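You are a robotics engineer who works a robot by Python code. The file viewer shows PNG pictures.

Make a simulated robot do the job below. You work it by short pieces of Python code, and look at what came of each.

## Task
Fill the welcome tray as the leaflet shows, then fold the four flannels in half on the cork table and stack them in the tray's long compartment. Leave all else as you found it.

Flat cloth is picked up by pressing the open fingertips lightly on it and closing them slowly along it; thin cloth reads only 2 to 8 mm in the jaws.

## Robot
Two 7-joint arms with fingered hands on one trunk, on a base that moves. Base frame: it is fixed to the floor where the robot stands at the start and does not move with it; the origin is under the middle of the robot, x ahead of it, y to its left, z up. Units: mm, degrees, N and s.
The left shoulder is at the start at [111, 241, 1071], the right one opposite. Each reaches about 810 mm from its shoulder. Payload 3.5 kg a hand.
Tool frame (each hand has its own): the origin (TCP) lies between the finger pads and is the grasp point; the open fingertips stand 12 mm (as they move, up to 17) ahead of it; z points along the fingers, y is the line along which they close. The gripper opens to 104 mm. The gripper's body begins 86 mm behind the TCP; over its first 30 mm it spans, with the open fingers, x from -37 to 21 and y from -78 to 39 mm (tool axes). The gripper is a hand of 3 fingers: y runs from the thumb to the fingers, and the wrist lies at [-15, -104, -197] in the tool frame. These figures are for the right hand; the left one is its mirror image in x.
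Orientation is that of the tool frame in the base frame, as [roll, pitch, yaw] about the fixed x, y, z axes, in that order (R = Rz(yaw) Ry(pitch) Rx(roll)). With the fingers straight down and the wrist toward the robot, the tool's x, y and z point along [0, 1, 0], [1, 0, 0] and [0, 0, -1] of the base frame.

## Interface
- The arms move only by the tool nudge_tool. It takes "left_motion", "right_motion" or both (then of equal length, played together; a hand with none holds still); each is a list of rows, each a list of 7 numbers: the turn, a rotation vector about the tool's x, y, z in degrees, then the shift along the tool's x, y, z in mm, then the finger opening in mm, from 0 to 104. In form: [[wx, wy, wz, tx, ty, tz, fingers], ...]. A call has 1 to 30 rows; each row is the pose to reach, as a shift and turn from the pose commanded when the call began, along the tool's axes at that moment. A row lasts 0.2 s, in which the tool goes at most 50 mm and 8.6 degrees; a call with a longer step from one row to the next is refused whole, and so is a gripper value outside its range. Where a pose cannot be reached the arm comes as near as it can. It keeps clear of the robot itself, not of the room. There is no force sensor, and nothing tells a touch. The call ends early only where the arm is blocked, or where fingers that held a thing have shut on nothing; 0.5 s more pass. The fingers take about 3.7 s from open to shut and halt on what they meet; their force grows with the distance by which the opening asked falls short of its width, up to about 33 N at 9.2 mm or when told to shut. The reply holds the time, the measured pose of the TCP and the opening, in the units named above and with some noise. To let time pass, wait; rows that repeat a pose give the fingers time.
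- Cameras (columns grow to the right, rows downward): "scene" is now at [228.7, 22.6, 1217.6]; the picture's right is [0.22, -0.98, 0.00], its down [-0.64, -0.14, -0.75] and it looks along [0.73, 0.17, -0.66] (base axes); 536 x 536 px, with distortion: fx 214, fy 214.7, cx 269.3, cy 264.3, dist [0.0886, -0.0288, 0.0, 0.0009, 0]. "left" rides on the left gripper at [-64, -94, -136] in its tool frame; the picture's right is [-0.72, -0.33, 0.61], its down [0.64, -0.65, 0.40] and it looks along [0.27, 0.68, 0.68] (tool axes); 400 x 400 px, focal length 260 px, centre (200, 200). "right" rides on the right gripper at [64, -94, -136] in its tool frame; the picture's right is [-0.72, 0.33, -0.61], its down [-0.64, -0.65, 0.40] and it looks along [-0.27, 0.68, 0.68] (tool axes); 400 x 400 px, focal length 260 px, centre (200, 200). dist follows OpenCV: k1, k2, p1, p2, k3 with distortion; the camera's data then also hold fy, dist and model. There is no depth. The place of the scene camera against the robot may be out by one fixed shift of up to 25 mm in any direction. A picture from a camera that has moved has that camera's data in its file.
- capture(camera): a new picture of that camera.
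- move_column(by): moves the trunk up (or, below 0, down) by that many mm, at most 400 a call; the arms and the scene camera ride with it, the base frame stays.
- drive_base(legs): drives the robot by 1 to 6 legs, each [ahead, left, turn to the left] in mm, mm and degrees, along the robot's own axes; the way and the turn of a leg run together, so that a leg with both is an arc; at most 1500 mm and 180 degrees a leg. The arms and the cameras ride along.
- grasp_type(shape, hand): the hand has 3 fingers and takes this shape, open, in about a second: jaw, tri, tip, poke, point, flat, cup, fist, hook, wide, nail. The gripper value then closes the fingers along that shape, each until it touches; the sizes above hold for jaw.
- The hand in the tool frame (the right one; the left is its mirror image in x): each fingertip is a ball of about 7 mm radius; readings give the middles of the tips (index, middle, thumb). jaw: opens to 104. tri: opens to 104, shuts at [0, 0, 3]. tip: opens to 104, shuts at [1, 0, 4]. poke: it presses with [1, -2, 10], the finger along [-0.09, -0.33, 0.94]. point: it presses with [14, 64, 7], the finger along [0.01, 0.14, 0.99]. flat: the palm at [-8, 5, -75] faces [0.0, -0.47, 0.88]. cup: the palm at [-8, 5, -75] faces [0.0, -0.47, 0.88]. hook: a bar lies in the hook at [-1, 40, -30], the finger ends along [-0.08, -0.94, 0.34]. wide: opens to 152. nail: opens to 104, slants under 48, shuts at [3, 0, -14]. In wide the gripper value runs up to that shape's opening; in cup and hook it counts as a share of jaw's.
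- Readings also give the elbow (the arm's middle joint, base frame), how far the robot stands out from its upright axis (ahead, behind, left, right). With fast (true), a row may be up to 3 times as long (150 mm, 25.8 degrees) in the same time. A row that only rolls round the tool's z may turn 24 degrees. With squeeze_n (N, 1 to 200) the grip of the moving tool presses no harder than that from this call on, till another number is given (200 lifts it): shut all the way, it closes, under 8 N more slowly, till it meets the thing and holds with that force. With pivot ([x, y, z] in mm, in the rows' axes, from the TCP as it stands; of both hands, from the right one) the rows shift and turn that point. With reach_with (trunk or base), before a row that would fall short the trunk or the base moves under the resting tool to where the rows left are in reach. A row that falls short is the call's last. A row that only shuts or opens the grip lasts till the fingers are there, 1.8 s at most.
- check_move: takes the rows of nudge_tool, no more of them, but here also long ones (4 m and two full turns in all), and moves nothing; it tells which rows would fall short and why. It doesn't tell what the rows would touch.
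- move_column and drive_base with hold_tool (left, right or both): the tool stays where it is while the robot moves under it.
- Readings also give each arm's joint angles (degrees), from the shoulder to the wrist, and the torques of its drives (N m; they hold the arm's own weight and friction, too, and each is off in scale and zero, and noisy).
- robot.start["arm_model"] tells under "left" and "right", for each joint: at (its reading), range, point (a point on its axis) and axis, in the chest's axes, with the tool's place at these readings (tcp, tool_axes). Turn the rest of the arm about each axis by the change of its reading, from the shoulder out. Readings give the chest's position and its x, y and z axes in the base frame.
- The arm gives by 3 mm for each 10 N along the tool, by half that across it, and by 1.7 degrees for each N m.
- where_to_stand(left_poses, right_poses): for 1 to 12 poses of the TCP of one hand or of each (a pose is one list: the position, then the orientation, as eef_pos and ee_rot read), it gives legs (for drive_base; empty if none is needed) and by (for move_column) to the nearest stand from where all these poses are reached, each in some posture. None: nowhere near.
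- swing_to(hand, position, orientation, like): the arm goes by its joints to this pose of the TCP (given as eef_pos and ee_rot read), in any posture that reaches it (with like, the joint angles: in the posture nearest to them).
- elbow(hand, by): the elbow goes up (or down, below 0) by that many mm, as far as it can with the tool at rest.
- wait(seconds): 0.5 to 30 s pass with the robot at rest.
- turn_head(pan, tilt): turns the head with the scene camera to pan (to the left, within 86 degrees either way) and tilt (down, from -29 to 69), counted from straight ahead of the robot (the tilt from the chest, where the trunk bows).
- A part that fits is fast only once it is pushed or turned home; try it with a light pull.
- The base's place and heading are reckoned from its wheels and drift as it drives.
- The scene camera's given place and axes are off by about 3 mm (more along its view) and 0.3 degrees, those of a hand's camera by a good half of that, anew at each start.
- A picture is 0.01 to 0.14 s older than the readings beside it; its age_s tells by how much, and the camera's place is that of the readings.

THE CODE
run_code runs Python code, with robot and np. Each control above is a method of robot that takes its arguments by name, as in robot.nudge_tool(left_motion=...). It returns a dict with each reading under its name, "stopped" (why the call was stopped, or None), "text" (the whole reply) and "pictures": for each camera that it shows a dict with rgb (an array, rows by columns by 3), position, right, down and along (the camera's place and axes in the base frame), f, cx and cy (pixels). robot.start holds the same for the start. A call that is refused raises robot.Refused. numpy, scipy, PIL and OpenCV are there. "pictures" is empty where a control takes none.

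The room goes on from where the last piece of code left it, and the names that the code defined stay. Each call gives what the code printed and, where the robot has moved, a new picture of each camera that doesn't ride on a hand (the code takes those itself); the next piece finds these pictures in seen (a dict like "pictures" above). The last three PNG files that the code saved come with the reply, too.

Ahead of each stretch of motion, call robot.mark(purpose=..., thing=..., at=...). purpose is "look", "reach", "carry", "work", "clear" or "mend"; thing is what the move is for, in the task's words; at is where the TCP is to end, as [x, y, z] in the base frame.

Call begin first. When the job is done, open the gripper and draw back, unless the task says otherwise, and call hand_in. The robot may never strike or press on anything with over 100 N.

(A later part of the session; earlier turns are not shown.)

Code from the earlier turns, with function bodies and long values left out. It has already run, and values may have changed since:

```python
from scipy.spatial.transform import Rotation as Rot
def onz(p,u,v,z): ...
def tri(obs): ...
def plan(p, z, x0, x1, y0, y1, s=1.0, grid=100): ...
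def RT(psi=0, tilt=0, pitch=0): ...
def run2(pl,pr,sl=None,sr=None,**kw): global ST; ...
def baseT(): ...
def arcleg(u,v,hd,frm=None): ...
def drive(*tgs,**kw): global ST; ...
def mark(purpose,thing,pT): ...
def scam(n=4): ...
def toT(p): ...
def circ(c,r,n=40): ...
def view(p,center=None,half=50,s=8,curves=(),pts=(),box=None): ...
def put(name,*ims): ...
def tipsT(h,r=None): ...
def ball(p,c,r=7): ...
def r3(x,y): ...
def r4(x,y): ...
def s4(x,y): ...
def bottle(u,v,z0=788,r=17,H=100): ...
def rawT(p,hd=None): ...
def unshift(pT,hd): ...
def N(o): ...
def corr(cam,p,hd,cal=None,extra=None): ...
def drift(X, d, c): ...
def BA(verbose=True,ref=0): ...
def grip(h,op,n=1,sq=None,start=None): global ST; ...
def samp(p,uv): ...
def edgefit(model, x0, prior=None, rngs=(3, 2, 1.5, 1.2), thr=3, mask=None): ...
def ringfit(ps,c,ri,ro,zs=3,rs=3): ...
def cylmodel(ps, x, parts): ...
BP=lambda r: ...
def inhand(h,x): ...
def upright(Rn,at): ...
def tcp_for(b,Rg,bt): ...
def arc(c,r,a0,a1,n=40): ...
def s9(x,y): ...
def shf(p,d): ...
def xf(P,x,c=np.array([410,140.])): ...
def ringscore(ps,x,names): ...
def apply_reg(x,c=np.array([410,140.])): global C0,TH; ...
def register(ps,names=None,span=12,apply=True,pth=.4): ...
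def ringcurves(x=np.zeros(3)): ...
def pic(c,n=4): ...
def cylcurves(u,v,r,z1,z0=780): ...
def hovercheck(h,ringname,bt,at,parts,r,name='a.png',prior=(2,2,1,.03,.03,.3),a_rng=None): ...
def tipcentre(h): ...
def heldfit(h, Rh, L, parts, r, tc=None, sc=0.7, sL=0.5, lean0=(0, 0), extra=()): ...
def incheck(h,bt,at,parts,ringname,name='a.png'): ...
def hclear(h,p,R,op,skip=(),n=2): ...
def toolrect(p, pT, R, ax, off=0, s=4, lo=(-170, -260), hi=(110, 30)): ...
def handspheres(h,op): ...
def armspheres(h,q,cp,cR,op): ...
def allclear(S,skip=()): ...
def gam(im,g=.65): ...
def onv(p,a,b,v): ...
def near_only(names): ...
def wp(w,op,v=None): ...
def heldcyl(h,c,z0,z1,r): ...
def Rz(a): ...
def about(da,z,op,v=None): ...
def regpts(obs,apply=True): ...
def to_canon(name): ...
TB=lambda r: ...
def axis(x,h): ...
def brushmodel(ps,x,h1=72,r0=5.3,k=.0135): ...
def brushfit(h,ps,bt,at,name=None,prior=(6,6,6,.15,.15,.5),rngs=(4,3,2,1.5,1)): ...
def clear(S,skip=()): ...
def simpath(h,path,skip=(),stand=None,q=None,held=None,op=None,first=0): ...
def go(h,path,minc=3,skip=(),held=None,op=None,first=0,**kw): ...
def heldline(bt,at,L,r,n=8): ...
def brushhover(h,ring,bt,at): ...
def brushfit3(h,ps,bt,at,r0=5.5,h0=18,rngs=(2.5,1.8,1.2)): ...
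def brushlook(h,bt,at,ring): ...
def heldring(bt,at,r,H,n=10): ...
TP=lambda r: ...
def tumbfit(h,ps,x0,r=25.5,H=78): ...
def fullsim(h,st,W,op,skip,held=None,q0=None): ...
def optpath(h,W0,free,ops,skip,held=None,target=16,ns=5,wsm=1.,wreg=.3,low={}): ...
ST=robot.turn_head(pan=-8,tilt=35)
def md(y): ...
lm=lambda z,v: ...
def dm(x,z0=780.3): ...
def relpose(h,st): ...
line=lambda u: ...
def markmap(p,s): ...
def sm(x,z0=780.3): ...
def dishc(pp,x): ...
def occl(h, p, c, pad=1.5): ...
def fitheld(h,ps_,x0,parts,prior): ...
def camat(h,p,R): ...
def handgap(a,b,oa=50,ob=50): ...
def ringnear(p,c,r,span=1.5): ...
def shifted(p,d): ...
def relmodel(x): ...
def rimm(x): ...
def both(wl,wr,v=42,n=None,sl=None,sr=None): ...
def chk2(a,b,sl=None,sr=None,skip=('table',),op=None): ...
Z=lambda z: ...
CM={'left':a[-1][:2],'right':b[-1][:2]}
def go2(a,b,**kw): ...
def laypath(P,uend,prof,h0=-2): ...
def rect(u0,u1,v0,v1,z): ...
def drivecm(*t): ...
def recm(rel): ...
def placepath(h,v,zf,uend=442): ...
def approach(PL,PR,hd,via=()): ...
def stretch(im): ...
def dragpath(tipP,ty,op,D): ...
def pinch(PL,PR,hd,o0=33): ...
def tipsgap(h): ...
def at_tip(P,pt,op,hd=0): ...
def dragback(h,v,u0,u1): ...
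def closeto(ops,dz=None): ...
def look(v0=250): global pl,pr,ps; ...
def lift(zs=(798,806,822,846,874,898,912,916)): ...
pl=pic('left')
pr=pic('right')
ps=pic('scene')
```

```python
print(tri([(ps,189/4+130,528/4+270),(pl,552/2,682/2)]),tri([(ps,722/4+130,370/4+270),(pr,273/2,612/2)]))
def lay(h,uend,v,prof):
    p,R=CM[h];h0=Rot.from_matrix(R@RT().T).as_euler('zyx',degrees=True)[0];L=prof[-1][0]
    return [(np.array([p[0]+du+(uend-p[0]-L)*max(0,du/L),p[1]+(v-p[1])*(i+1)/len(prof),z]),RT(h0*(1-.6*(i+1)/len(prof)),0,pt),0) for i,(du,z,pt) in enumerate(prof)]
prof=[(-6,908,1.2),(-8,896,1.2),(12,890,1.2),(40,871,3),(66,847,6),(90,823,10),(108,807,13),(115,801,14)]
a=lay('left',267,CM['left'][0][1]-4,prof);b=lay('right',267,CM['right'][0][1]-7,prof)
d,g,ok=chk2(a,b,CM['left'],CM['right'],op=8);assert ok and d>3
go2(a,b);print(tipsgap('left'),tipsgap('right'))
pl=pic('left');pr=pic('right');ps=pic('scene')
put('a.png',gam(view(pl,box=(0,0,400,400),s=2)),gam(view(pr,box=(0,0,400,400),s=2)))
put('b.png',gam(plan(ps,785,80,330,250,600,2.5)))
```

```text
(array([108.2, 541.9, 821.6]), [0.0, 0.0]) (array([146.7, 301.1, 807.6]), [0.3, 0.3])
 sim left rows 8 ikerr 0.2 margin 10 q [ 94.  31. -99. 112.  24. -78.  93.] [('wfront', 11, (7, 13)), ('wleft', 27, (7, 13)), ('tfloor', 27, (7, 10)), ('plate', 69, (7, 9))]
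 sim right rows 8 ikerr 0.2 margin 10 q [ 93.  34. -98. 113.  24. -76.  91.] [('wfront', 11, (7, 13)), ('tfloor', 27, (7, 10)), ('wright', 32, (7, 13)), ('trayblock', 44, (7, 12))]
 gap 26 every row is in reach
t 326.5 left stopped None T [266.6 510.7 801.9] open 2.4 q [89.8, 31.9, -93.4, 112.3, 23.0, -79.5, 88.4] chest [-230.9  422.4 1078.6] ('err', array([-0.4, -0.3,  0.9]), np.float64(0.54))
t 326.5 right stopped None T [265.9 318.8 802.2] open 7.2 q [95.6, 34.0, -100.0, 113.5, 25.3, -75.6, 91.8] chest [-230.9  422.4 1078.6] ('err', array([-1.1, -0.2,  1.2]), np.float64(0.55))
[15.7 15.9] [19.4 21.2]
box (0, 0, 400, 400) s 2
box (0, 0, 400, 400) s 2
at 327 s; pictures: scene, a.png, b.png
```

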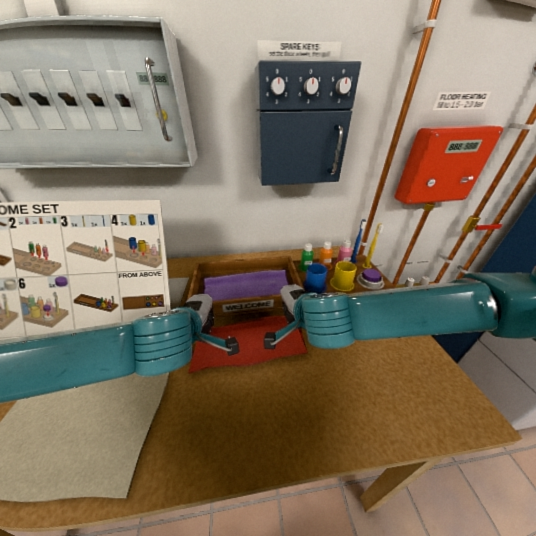

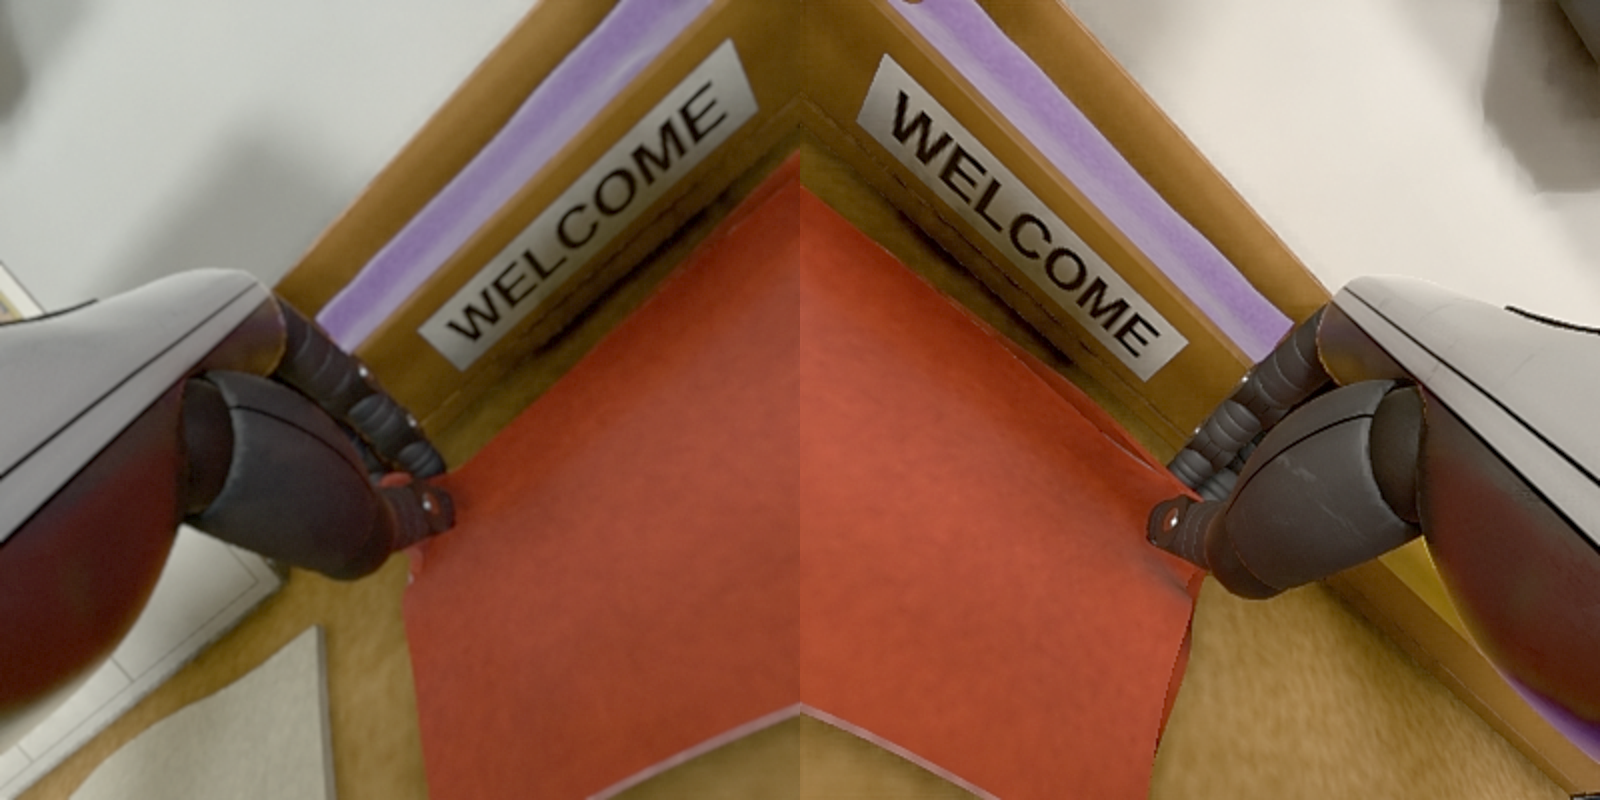

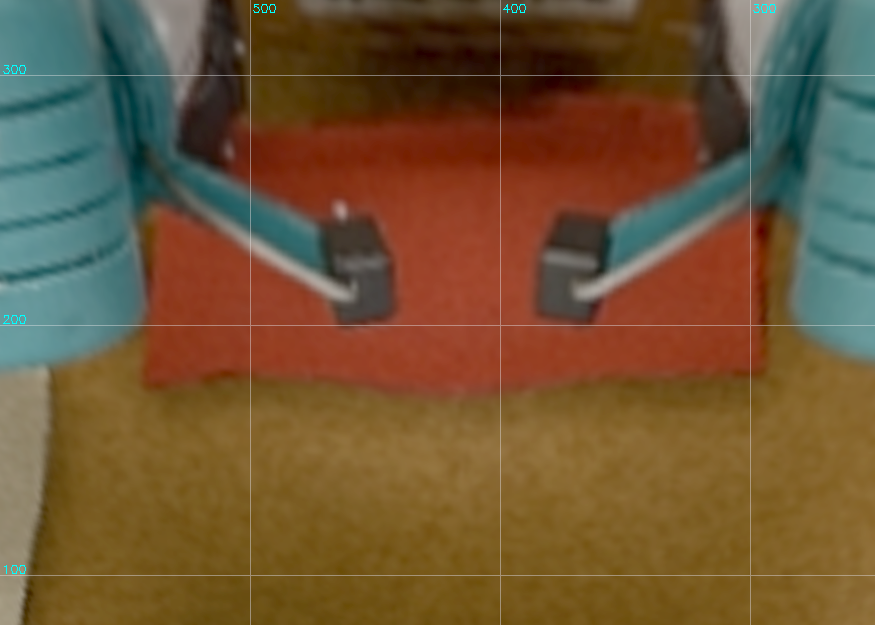

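```python
mark('carry','red flannel',[446,313,821])
def raiseup(dv=0,uend=275):
    w={}
    for h in CM:
        p,R=CM[h];h0=Rot.from_matrix(R@RT().T).as_euler('zyx',degrees=True)[0]
        w[h]=[(np.array([p[0]-5,p[1]+dv*.4,840.]),RT(h0,0,8),0,26),(np.array([uend,p[1]+dv,925.]),RT(h0,0,2),0,34)]
    a,b=both(w['left'],w['right'],sl=CM['left'],sr=CM['right'])
    d,g,ok=chk2(a,b,CM['left'],CM['right'],op=8);assert ok and d>3
    go2(a,b);print(tipsgap('left'),tipsgap('right'))
raiseup(-5)
pl=pic('left');pr=pic('right');ps=pic('scene')
put('a.png',gam(view(pl,box=(0,0,400,400),s=2)),gam(view(pr,box=(0,0,400,400),s=2)))
put('b.png',gam(view(ps,box=(160,240,340,360),s=7)))
```

```text
sim left rows 6 ikerr 0.0 margin 31 q [109.  29. -87. 104.  57. -84.  76.] [('wfront', 17, (0, 12)), ('wleft', 31, (0, 13)), ('tfloor', 34, (0, 9)), ('plate', 73, (0, 9))]
 sim right rows 6 ikerr 0.0 margin 30 q [110.  33. -88. 106.  58. -81.  73.] [('wfront', 17, (0, 12)), ('tfloor', 34, (0, 9)), ('wright', 35, (0, 13)), ('trayblock', 49, (0, 11))]
 gap 25 every row is in reach
t 328.1 left stopped None T [275.1 505.7 925.6] open 1.6 q [104.3, 28.5, -81.2, 103.8, 54.5, -87.3, 72.7] chest [-230.8  422.4 1079.2] ('err', array([ 0.1, -0.3,  0.6]), np.float64(0.4))
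t 328.1 right stopped None T [274.6 314.  925.4] open 7.3 q [110.6, 33.4, -89.0, 105.8, 59.1, -80.5, 73.5] chest [-230.8  422.4 1079.2] ('err', array([-0.4, -0. ,  0.4]), np.float64(0.28))
[17.1 17.7] [17.7 19.8]
box (0, 0, 400, 400) s 2
box (0, 0, 400, 400) s 2
box (160, 240, 340, 360) s 7
at 330 s; pictures: scene, a.png, b.png
```

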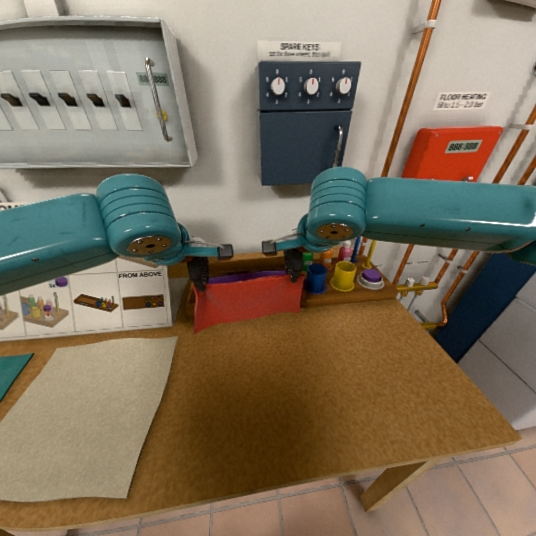

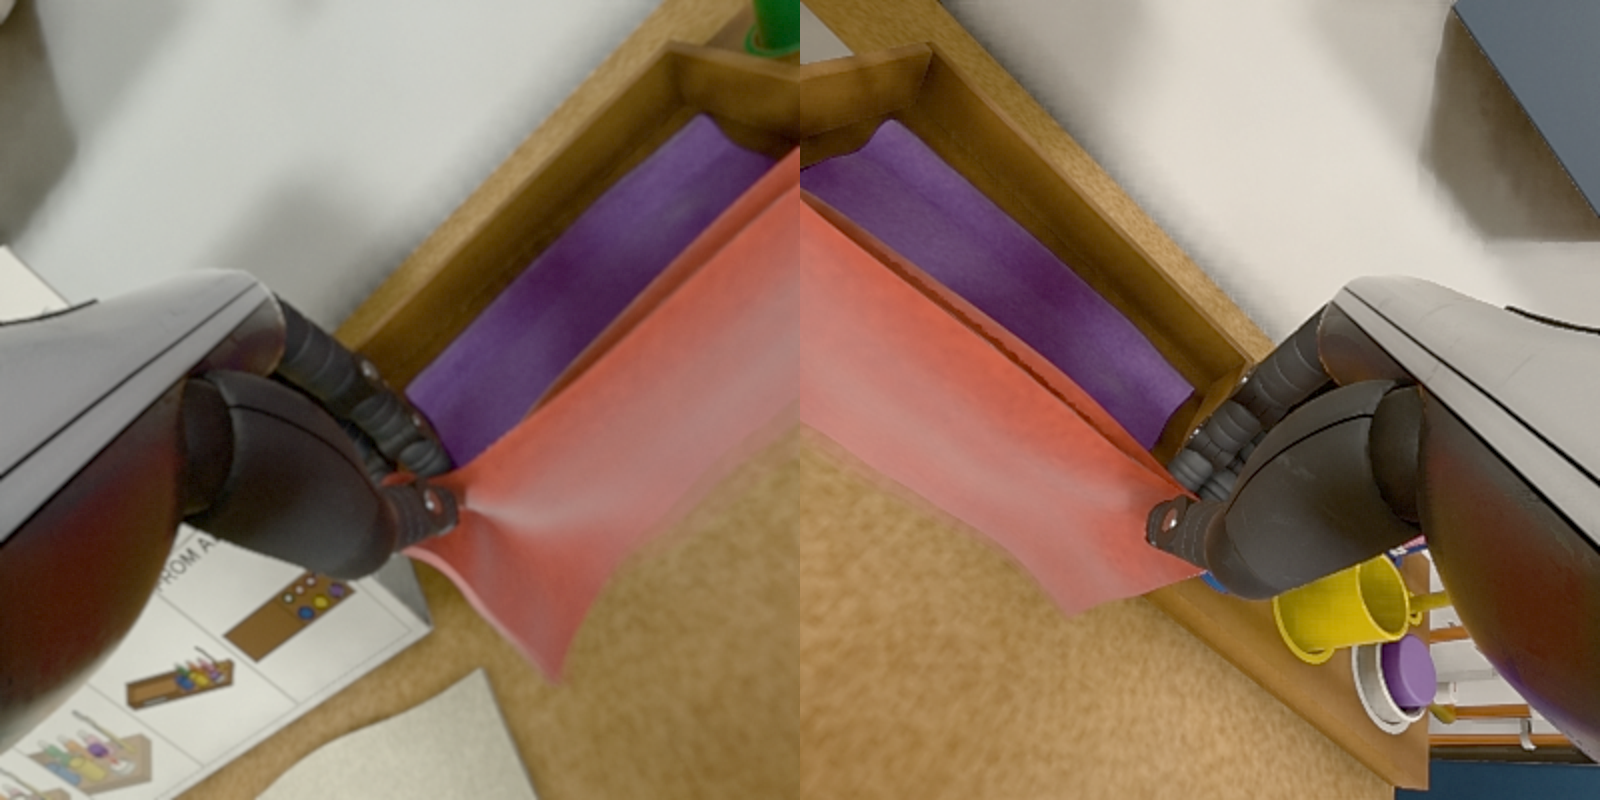

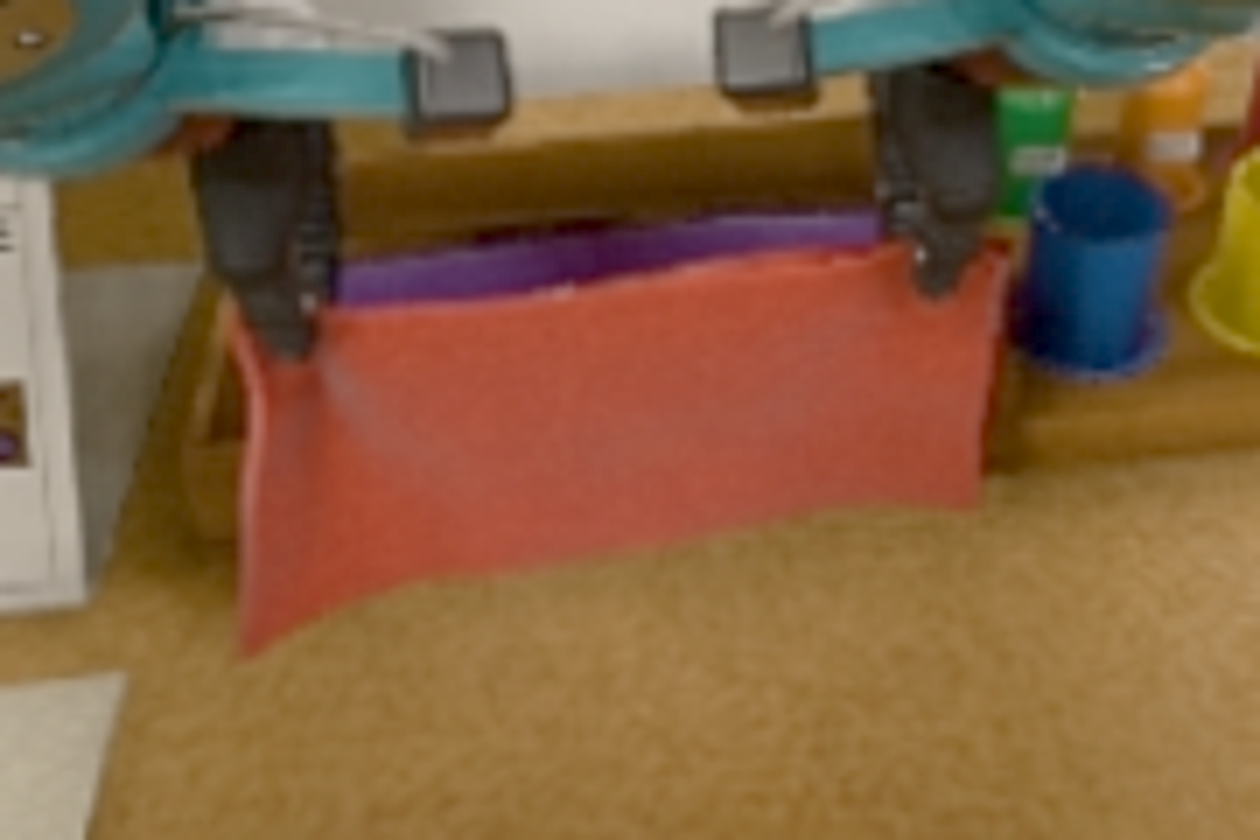

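```python
def placepath(h,dv,zf,uend=444):
    P=[(300,921,3),(330,905,4),(362,882,7),(393,858,10),(418,838,13),(uend-9,zf+8,15),(uend-2,zf+2,15),(uend,zf,15)]
    p,R=CM[h];k=(zf-811);h0=Rot.from_matrix(R@RT().T).as_euler('zyx',degrees=True)[0]
    return [(np.array([u,p[1]+dv*min(1,(i+1)/3),z+(k*.8*min(1,i/4) if i<5 else 0)]),RT(h0,0,pt),0) for i,(u,z,pt) in enumerate(P)]
a=placepath('left',0,821,445);b=placepath('right',0,821,445)
d,g,ok=chk2(a,b,CM['left'],CM['right'],op=8);assert ok and d>3
go2(a,b);print(tipsgap('left'),tipsgap('right'))
pl=pic('left');pr=pic('right');ps=pic('scene')
put('a.png',gam(view(pl,box=(0,0,400,400),s=2)),gam(view(pr,box=(0,0,400,400),s=2)))
put('b.png',gam(view(ps,box=(160,230,340,340),s=8)))
```

```text
sim left rows 8 ikerr 0.0 margin 32 q [ 92.  13. -84.  60.  33. -54.  63.] [('tfloor', 15, (7, 18)), ('wback', 16, (7, 12)), ('wleft', 29, (7, 11)), ('leaflet', 46, (7, 34))]
 sim right rows 8 ikerr 0.0 margin 37 q [ 92.  17. -86.  63.  35. -52.  62.] [('tfloor', 15, (7, 18)), ('wback', 16, (7, 12)), ('wright', 25, (7, 11)), ('trayblock', 32, (7, 9))]
 gap 25 every row is in reach
t 333.2 left stopped None T [444.2 505.4 822.7] open 1.6 q [93.4, 13.5, -87.3, 60.0, 35.5, -53.2, 63.7] chest [-231.3  422.4 1079.2] ('err', array([-0.8, -0.6,  1.7]), np.float64(0.34))
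t 333.2 right stopped None T [443.4 314.1 821.7] open 7.3 q [96.6, 17.4, -93.8, 62.7, 39.9, -49.4, 65.3] chest [-231.3  422.4 1079.2] ('err', array([-1.6,  0.1,  0.7]), np.float64(0.34))
[17.1 17.7] [18.5 21.2]
box (0, 0, 400, 400) s 2
box (0, 0, 400, 400) s 2
box (160, 230, 340, 340) s 8
at 333 s; pictures: scene, a.png, b.png
```

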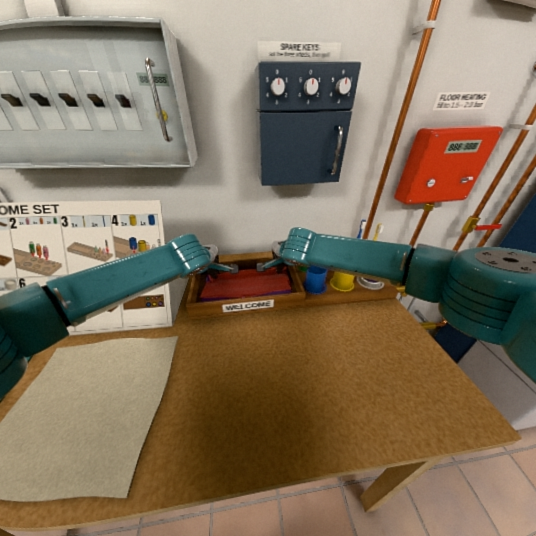

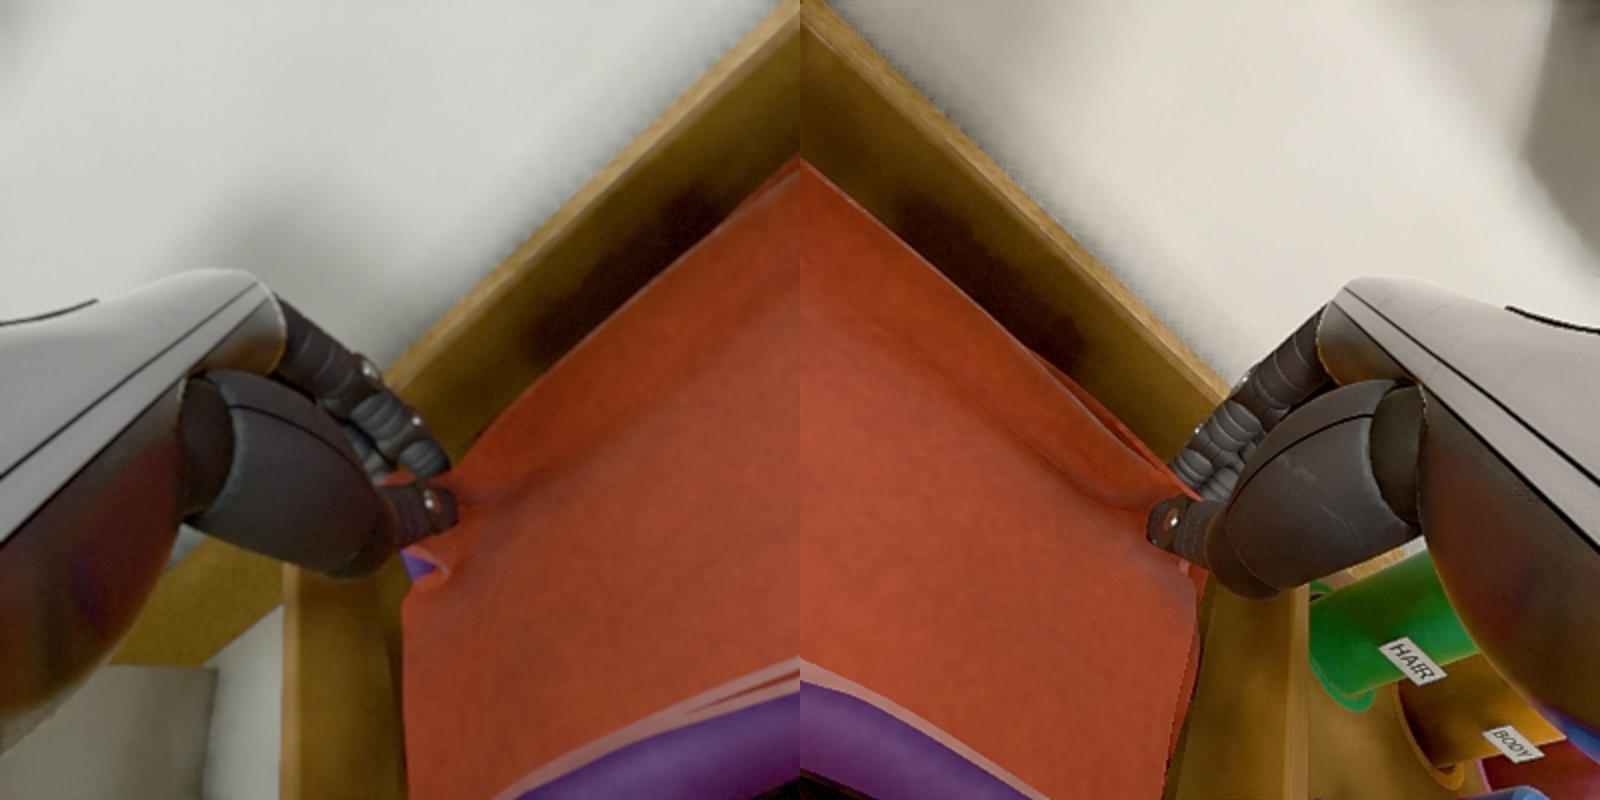

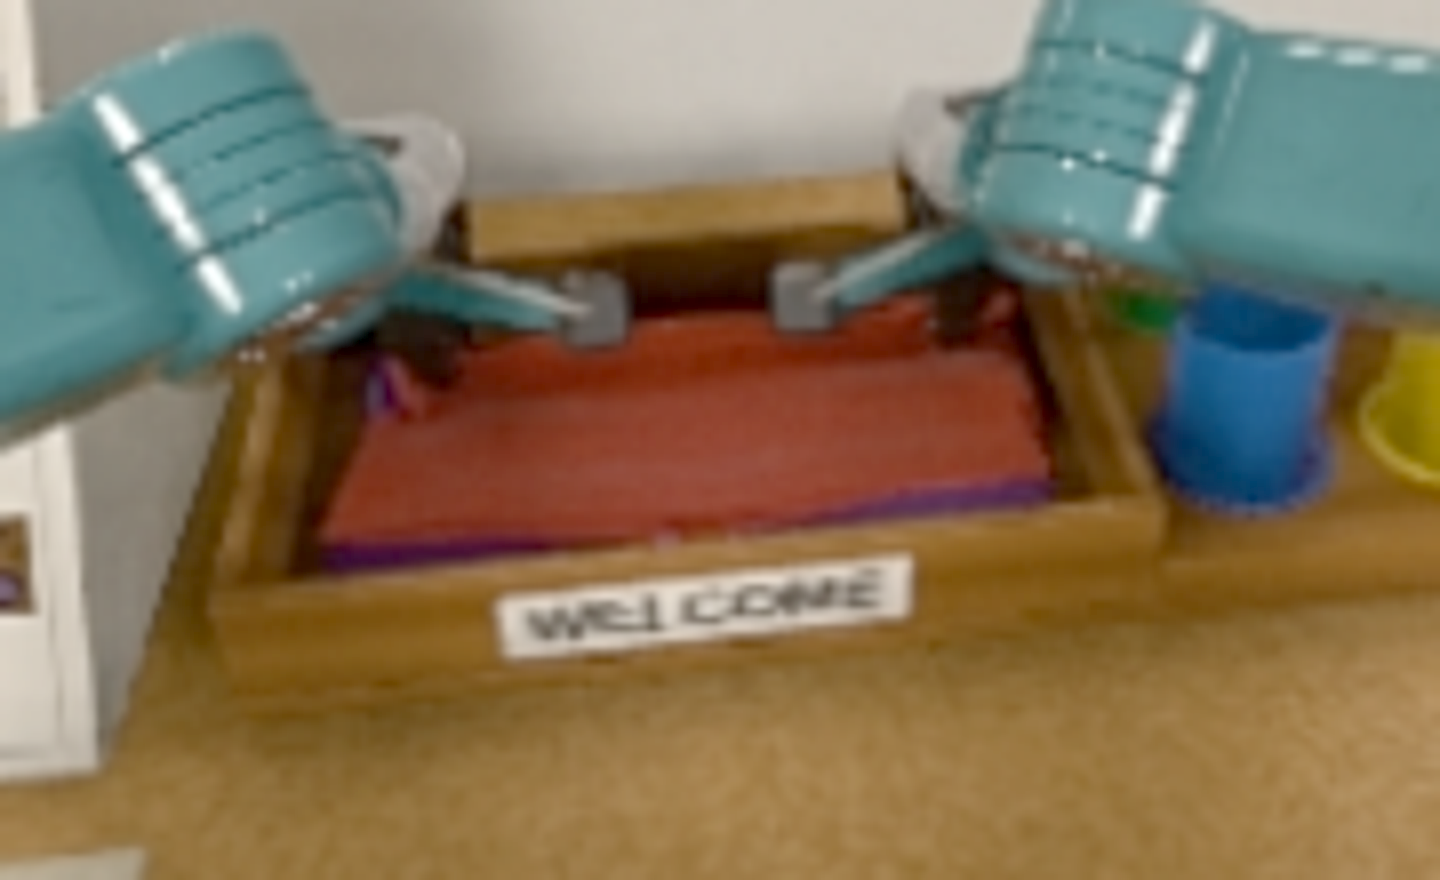

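```python
mark('clear','red flannel',[405,314,905])
def release():
    (pL,RL_),(pR,RR_)=CM['left'],CM['right']
    go2([(pL+[0,0,1],RL_,26)],[(pR+[0,0,1],RR_,26)])
    prof=((0,10,15,30),(-3,32,13,34),(-16,62,10,38),(-36,85,7,42))
    a=[(pL+[du,0,dz],RT(0,0,pt),o) for du,dz,pt,o in prof];b=[(pR+[du,0,dz],RT(2,0,pt),o) for du,dz,pt,o in prof]
    d,g,ok=chk2(a,b,CM['left'],CM['right']);assert ok and d>3
    go2(a,b)
release()
pl=pic('left');pr=pic('right');ps=pic('scene')
put('a.png',gam(view(pl,box=(0,0,400,400),s=2)),gam(view(pr,box=(0,0,400,400),s=2)))
put('b.png',gam(view(ps,box=(160,230,340,340),s=8)))
put('c.png',gam(plan(pl,805,310,500,260,570,2.5)),gam(plan(pr,805,310,500,260,570,2.5)))
```

```text
t 333.9 left stopped None T [444.9 506.  821.4] open 13.9 q [93.3, 13.5, -87.4, 60.0, 35.4, -53.1, 63.8] chest [-230.8  422.3 1079. ] ('err', array([-0.1, -0. , -0.6]), np.float64(0.36))
t 333.9 right stopped None T [444.4 313.5 821.8] open 16.1 q [96.6, 17.4, -93.8, 62.6, 39.8, -49.4, 65.3] chest [-230.8  422.3 1079. ] ('err', array([-0.6, -0.5, -0.2]), np.float64(0.36))
 sim left rows 4 ikerr 0.0 margin 37 q [101.  16. -80.  68.  48. -70.  56.] [('wback', 11, (0, 1)), ('tfloor', 22, (0, 18)), ('wleft', 29, (0, 9)), ('leaflet', 47, (0, 34))]
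 sim right rows 4 ikerr 0.0 margin 41 q [103.  21. -84.  71.  53. -66.  54.] [('wback', 10, (0, 10)), ('tfloor', 22, (0, 18)), ('wright', 26, (0, 9)), ('trayblock', 37, (0, 9))]
 gap 26 every row is in reach
t 335.4 left stopped None T [408.8 506.4 905.3] open 41.1 q [102.5, 16.4, -83.2, 68.0, 50.3, -68.6, 56.5] chest [-230.6  422.5 1079. ] ('err', array([-0.2,  0.4, -0.7]), np.float64(0.47))
t 335.4 right stopped None T [408.2 313.2 905.9] open 41.1 q [106.6, 21.0, -90.3, 70.6, 56.9, -63.0, 55.7] chest [-230.6  422.5 1079. ] ('err', array([-0.8, -0.8, -0.1]), np.float64(0.41))
box (0, 0, 400, 400) s 2
box (0, 0, 400, 400) s 2
box (160, 230, 340, 340) s 8
at 335 s; pictures: scene, a.png, b.png, c.png
```

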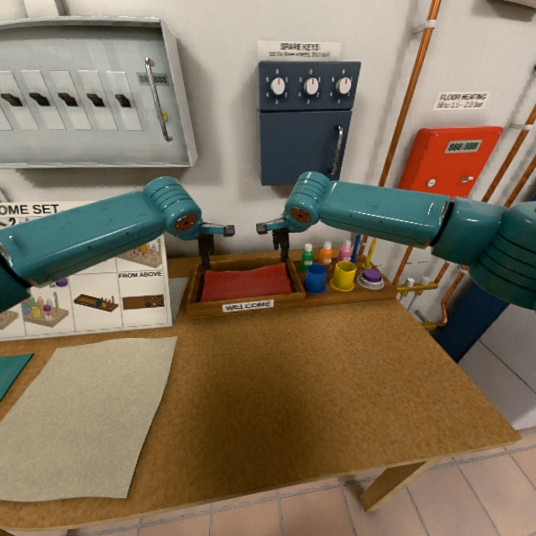

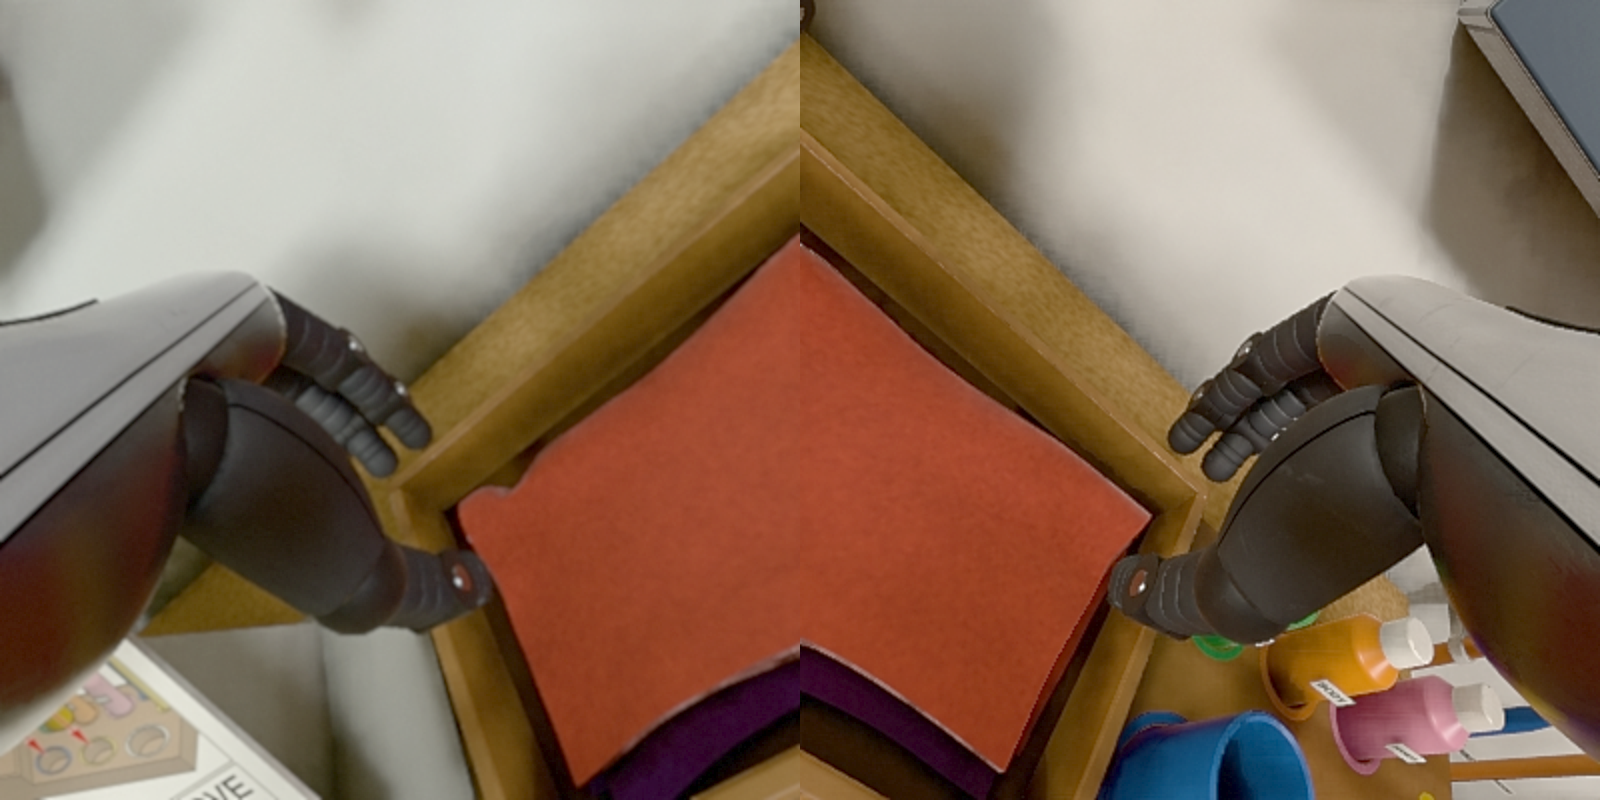

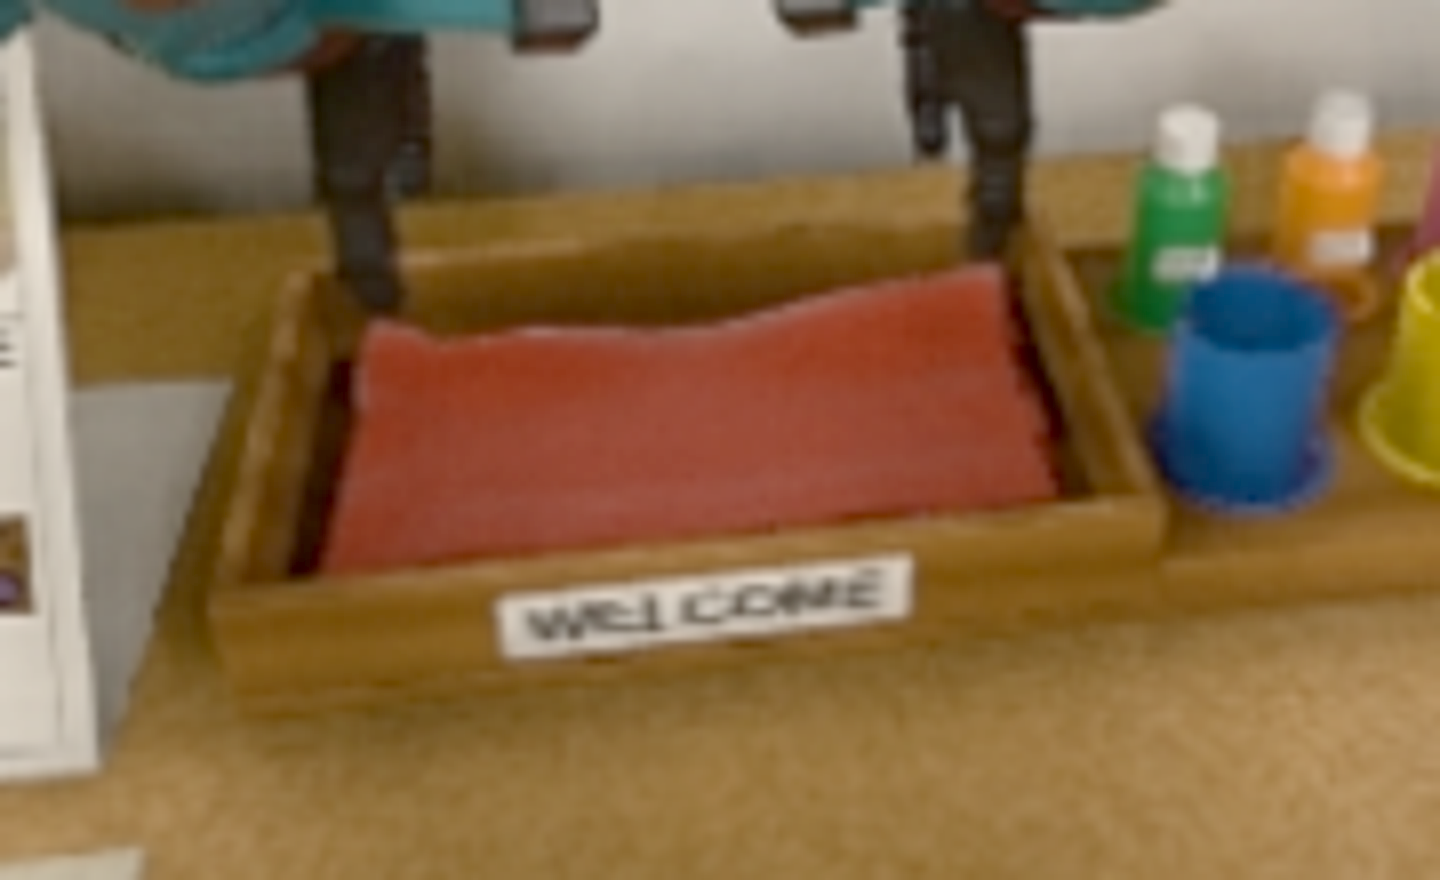

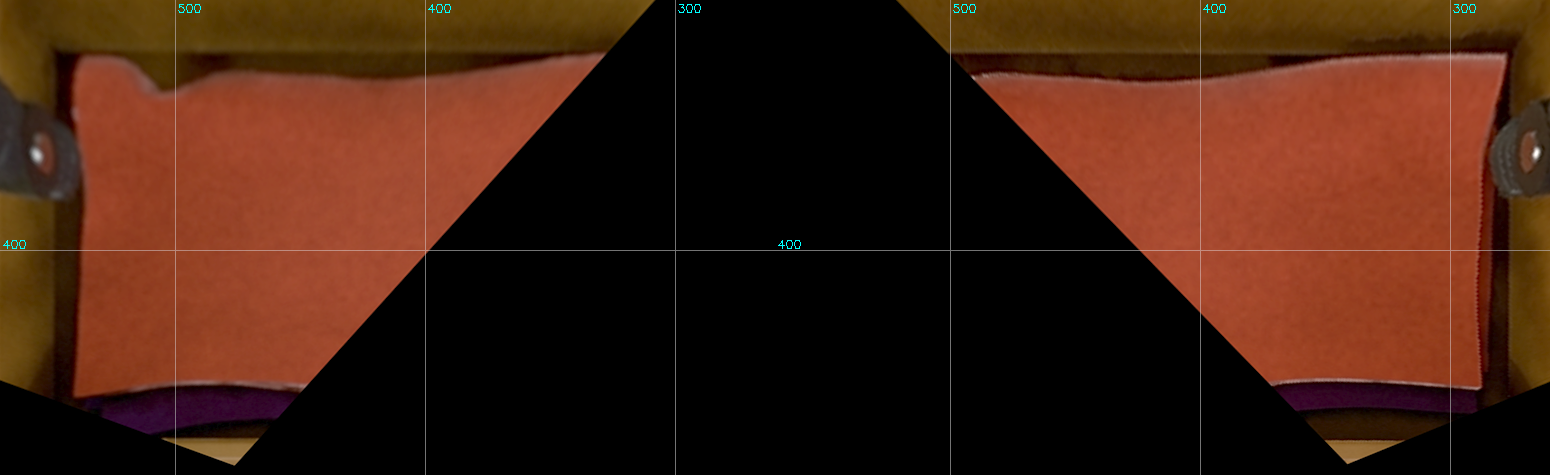

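```python
print(tri([(pl,464/2,500/2),(ps,160+372/8,230+320/8)]),tri([(pr,352/2,517/2),(ps,160+1002/8,230+265/8)]),tri([(pl,578/2,788/2),(pr,1,1)]) if 0 else '')
def backoff():
    w={h:[(np.array([330,CM[h][0][1]+d*.6,915.]),RT(s*1,0,4),54),(np.array([235,CM[h][0][1]+d,905.]),RT(s*2,0,1.5),62)] for h,d,s in (('left',513-CM['left'][0][1],-1),('right',321-CM['right'][0][1],1))}
    a,b=both(w['left'],w['right'],sl=CM['left'],sr=CM['right'])
    d,g,ok=chk2(a,b,CM['left'],CM['right']);assert ok and d>10
    go2(a,b)
mark('reach','cream flannel',[150,615,792])
backoff()
rel=drivecm((-328,712,0))
ps=pic('scene');pl=pic('left');pr=pic('right')
put('a.png',markmap(ps,2.5));put('b.png',gam(view(pl,box=(0,0,400,400),s=2)),gam(view(pr,box=(0,0,400,400),s=2)))
```

```text
(array([460.2, 526.3, 827.8]), [2.2, 2.2]) (array([455.9, 288.1, 832.1]), [0.4, 0.4]) 
 sim left rows 6 ikerr 0.0 margin 29 q [108.  33. -89. 115.  56. -85.  81.] [('leaflet', 58, (0, 31)), ('wfront', 68, (1, 18)), ('wleft', 75, (4, 9)), ('wback', 95, (0, 9))]
 sim right rows 6 ikerr 0.0 margin 29 q [110.  35. -91. 115.  57. -83.  81.] [('blue', 67, (0, 18)), ('wfront', 68, (1, 18)), ('greencap', 74, (0, 9)), ('wright', 76, (0, 18))]
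 gap 26 every row is in reach
t 336.9 left stopped None T [234.7 513.9 905.7] open 61.5 q [102.1, 33.0, -82.1, 114.6, 53.3, -88.7, 77.2] chest [-230.9  422.4 1079.4] ('err', array([-0.3,  0.9,  0.7]), np.float64(0.51))
t 336.9 right stopped None T [234.4 320.  905.6] open 61.3 q [109.5, 35.1, -90.8, 115.6, 56.6, -82.9, 80.9] chest [-230.9  422.4 1079.4] ('err', array([-0.6, -1. ,  0.6]), np.float64(0.24))
t 339.1 stopped None baseT [-321.9  706.3   -0.5] L [232.4 799.1 906. ] R [231.3 605.4 905.8]
purTR [270.5  15.  783.1] [1252.  746.]
redBL [ 23.5 552.6 783.3] [ 884. 1106.]
redBR [ 24.2 304.1 782.3] [1236. 1046.]
redTL [273.  550.1 782.5] [768. 795.]
redTR [274.6 303.1 784.2] [995. 768.]
purTL [279.1 262.3 782.7] [1028.  762.]
purBL [ 27.5 273.5 782.7] [1271. 1033.]
crTR [270.  583.3 782.5] [738. 801.]
crBR [ 17.3 594.5 782.2] [ 824. 1131.]
rwhite [359.9  56.5 813.5] [1157.  677.]
ryellow [360.3 140.2 813.3] [1089.  684.]
rpink [454.7 100.8 810.9] [1060.  639.]
rty [436.9  28.2 808.9] [1122.  643.]
rtb [466.7  58.7 812.4] [1084.  631.]
leafTR [ 453.4  601.1 1044.3] [694. 487.]
pinktop [556.4 501.2 884.2] [750. 579.]
tealTL [ 274.1 1119.6  782.5] [135. 878.]
tealTR [274.9 871.3 782.5] [442. 834.]
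tealBR [ 22.8 873.7 782.3] [ 341. 1220.]
crTL [280.4 829.9 782.5] [489. 823.]
crBL [ 28.  844.6 783.3] [ 398. 1194.]
leafBL [ 320.6 1026.4  778.7] [283. 821.]
cap [ 319.3 1093.5  880.4] [141. 755.]
topFR [ 396.4 1059.8  814.3] [265. 744.]
baseFR [ 388.3 1045.6  779.4] [291. 771.]
hole [ 415.3 1084.3  815.4] [247. 733.]
btop [ 417.2 1085.2  949.6] [178. 623.]
leafTL [ 472.9 1020.3 1042.2] [240. 499.]
holeB [ 415.7 1085.   815.4] [246. 733.]
holeY [ 462.6 1085.   815.4] [267. 705.]
tabBL [ 614.7 1146.9  780. ] [279. 658.]
box (0, 0, 400, 400) s 2
box (0, 0, 400, 400) s 2
at 339 s; pictures: scene, a.png, b.png
```

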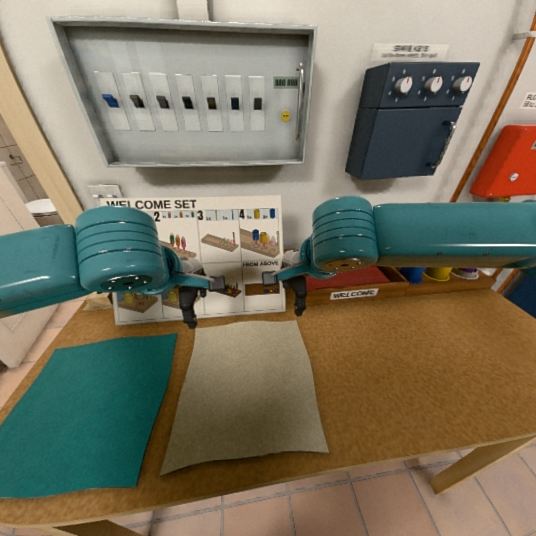

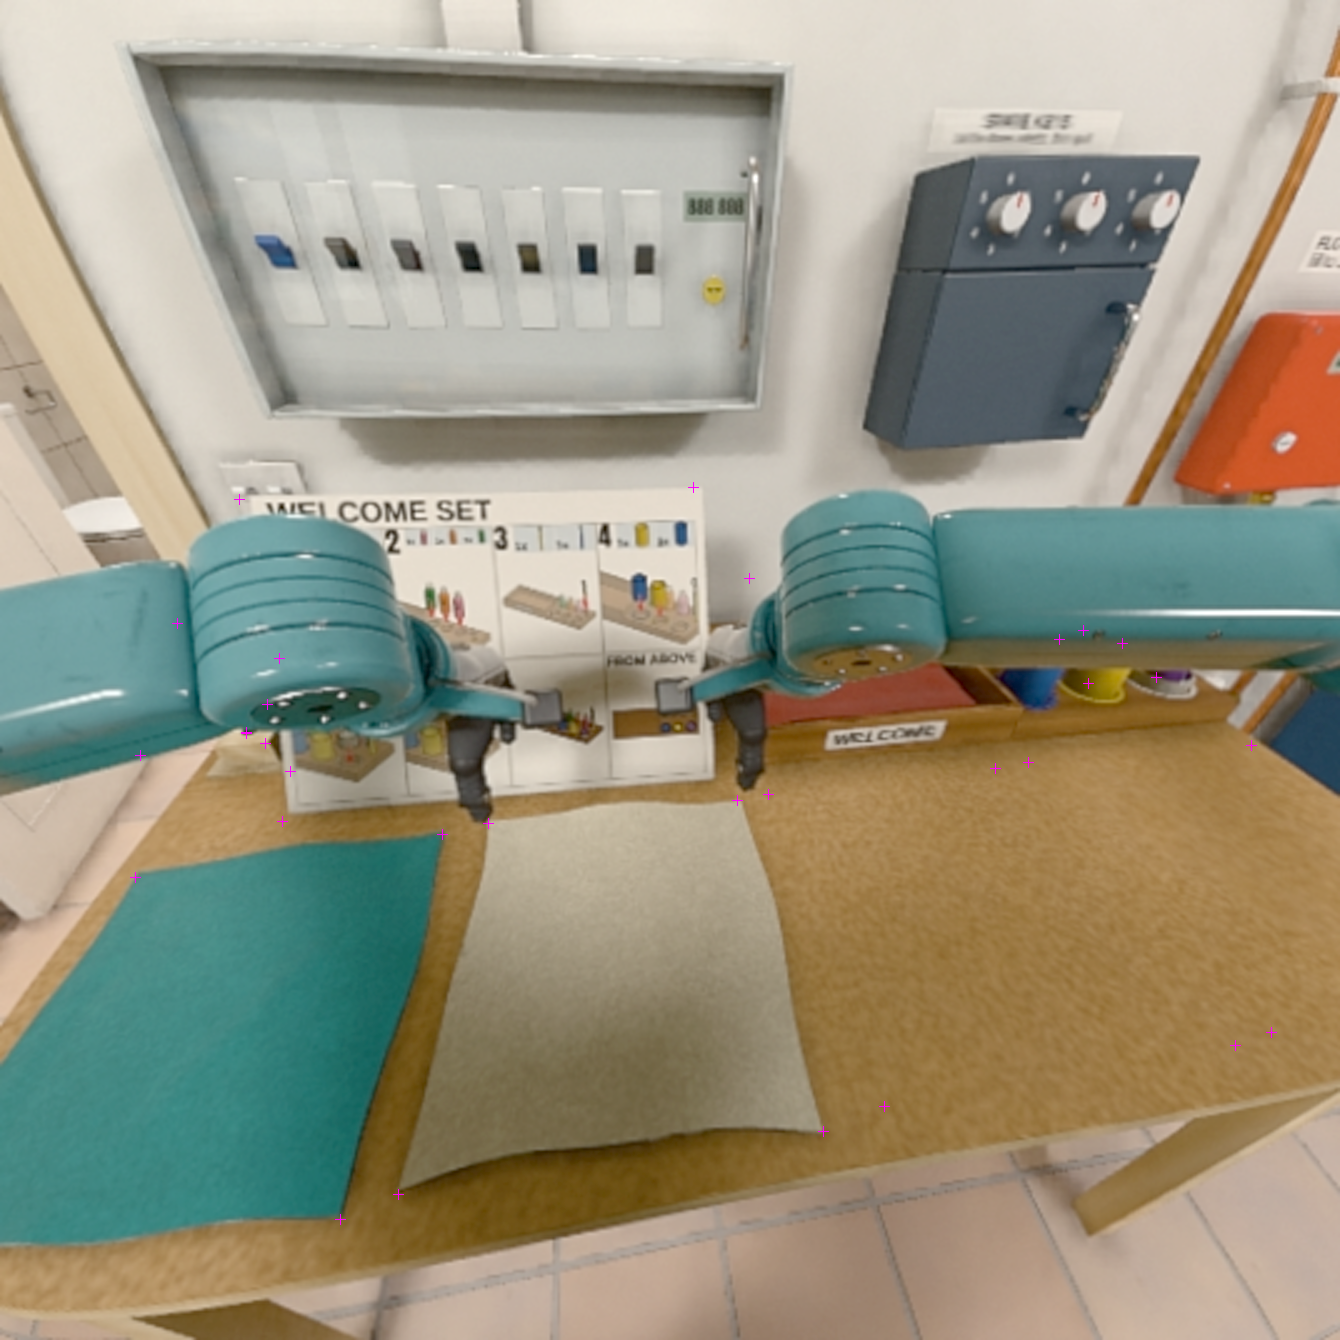

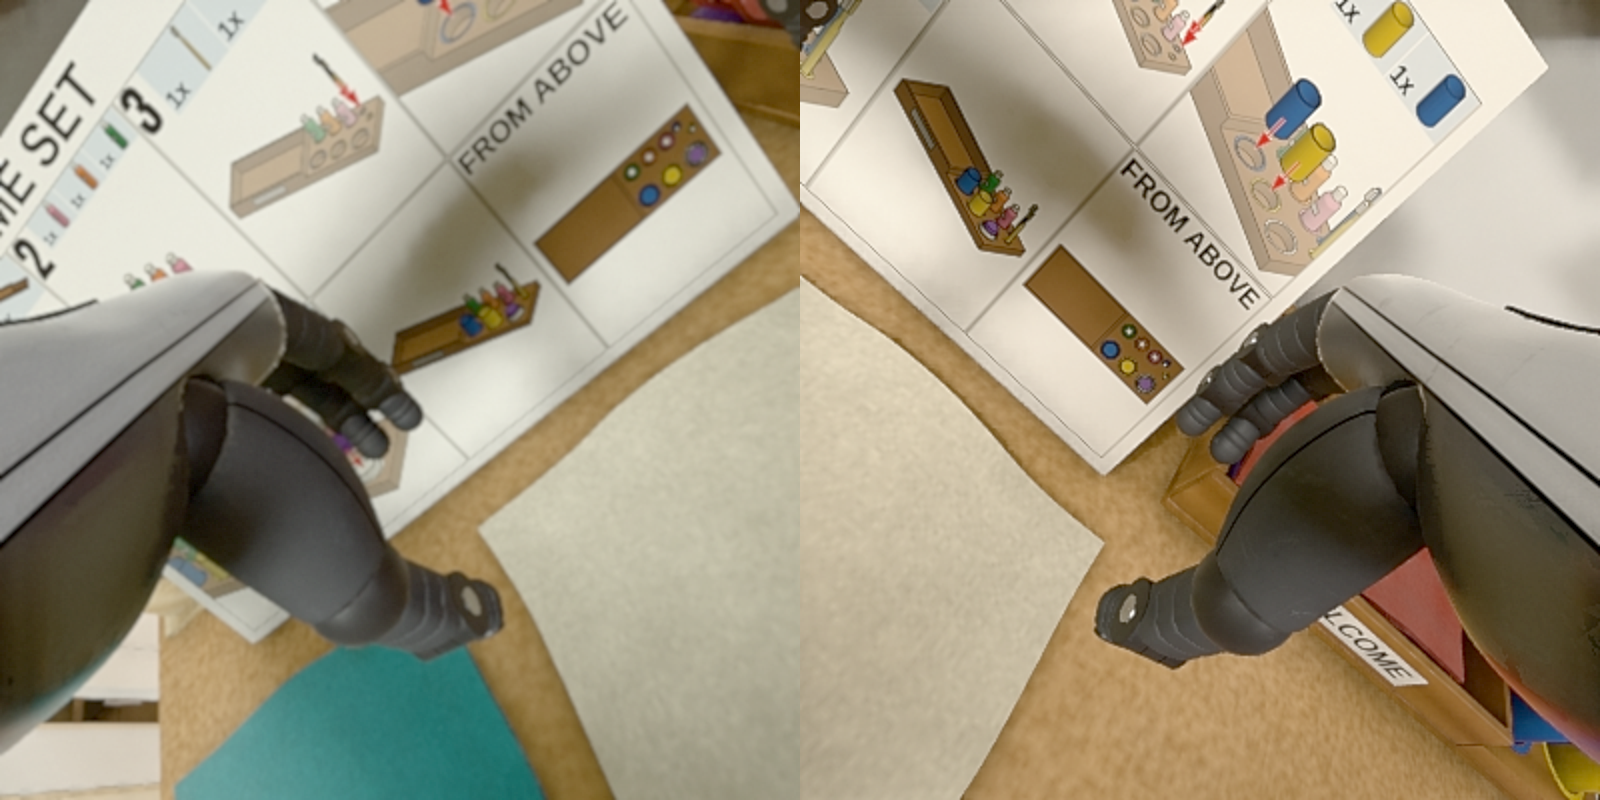

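```python
regpts([('crTR',ps,741/2.5,799/2.5),('crBR',ps,823/2.5,1132/2.5),('crBL',ps,399/2.5,1190/2.5),('tealTR',ps,443/2.5,832/2.5),('tealBR',ps,341/2.5,1218/2.5),('tealTL',ps,135/2.5,876/2.5),('crTL',pl,478/2,528/2),('crTR',pr,305/2,542/2)],apply=False)
recm(rel)
print('TL',onz(pl,478/2,528/2,782.5),'TR',onz(pr,305/2,542/2,782.5),'leaf BR',onz(pr,301/2,474/2,780.5))
put('a.png',gam(plan(ps,782.5,-20,330,540,890,2.5)))
```

```text
reg [ 0.82 -0.67 -0.23] res [-0.89  0.57  0.37 -0.29 -0.07  0.71  0.36  0.5   0.24 -0.54  1.37 -0.27  1.29  0.18 -1.43 -1.2  -0.11]
TL [282.6 830.  782.5] TR [269.9 580.1 782.5] leaf BR [303.5 602.4 780.5]
at 339 s; pictures: a.png
```

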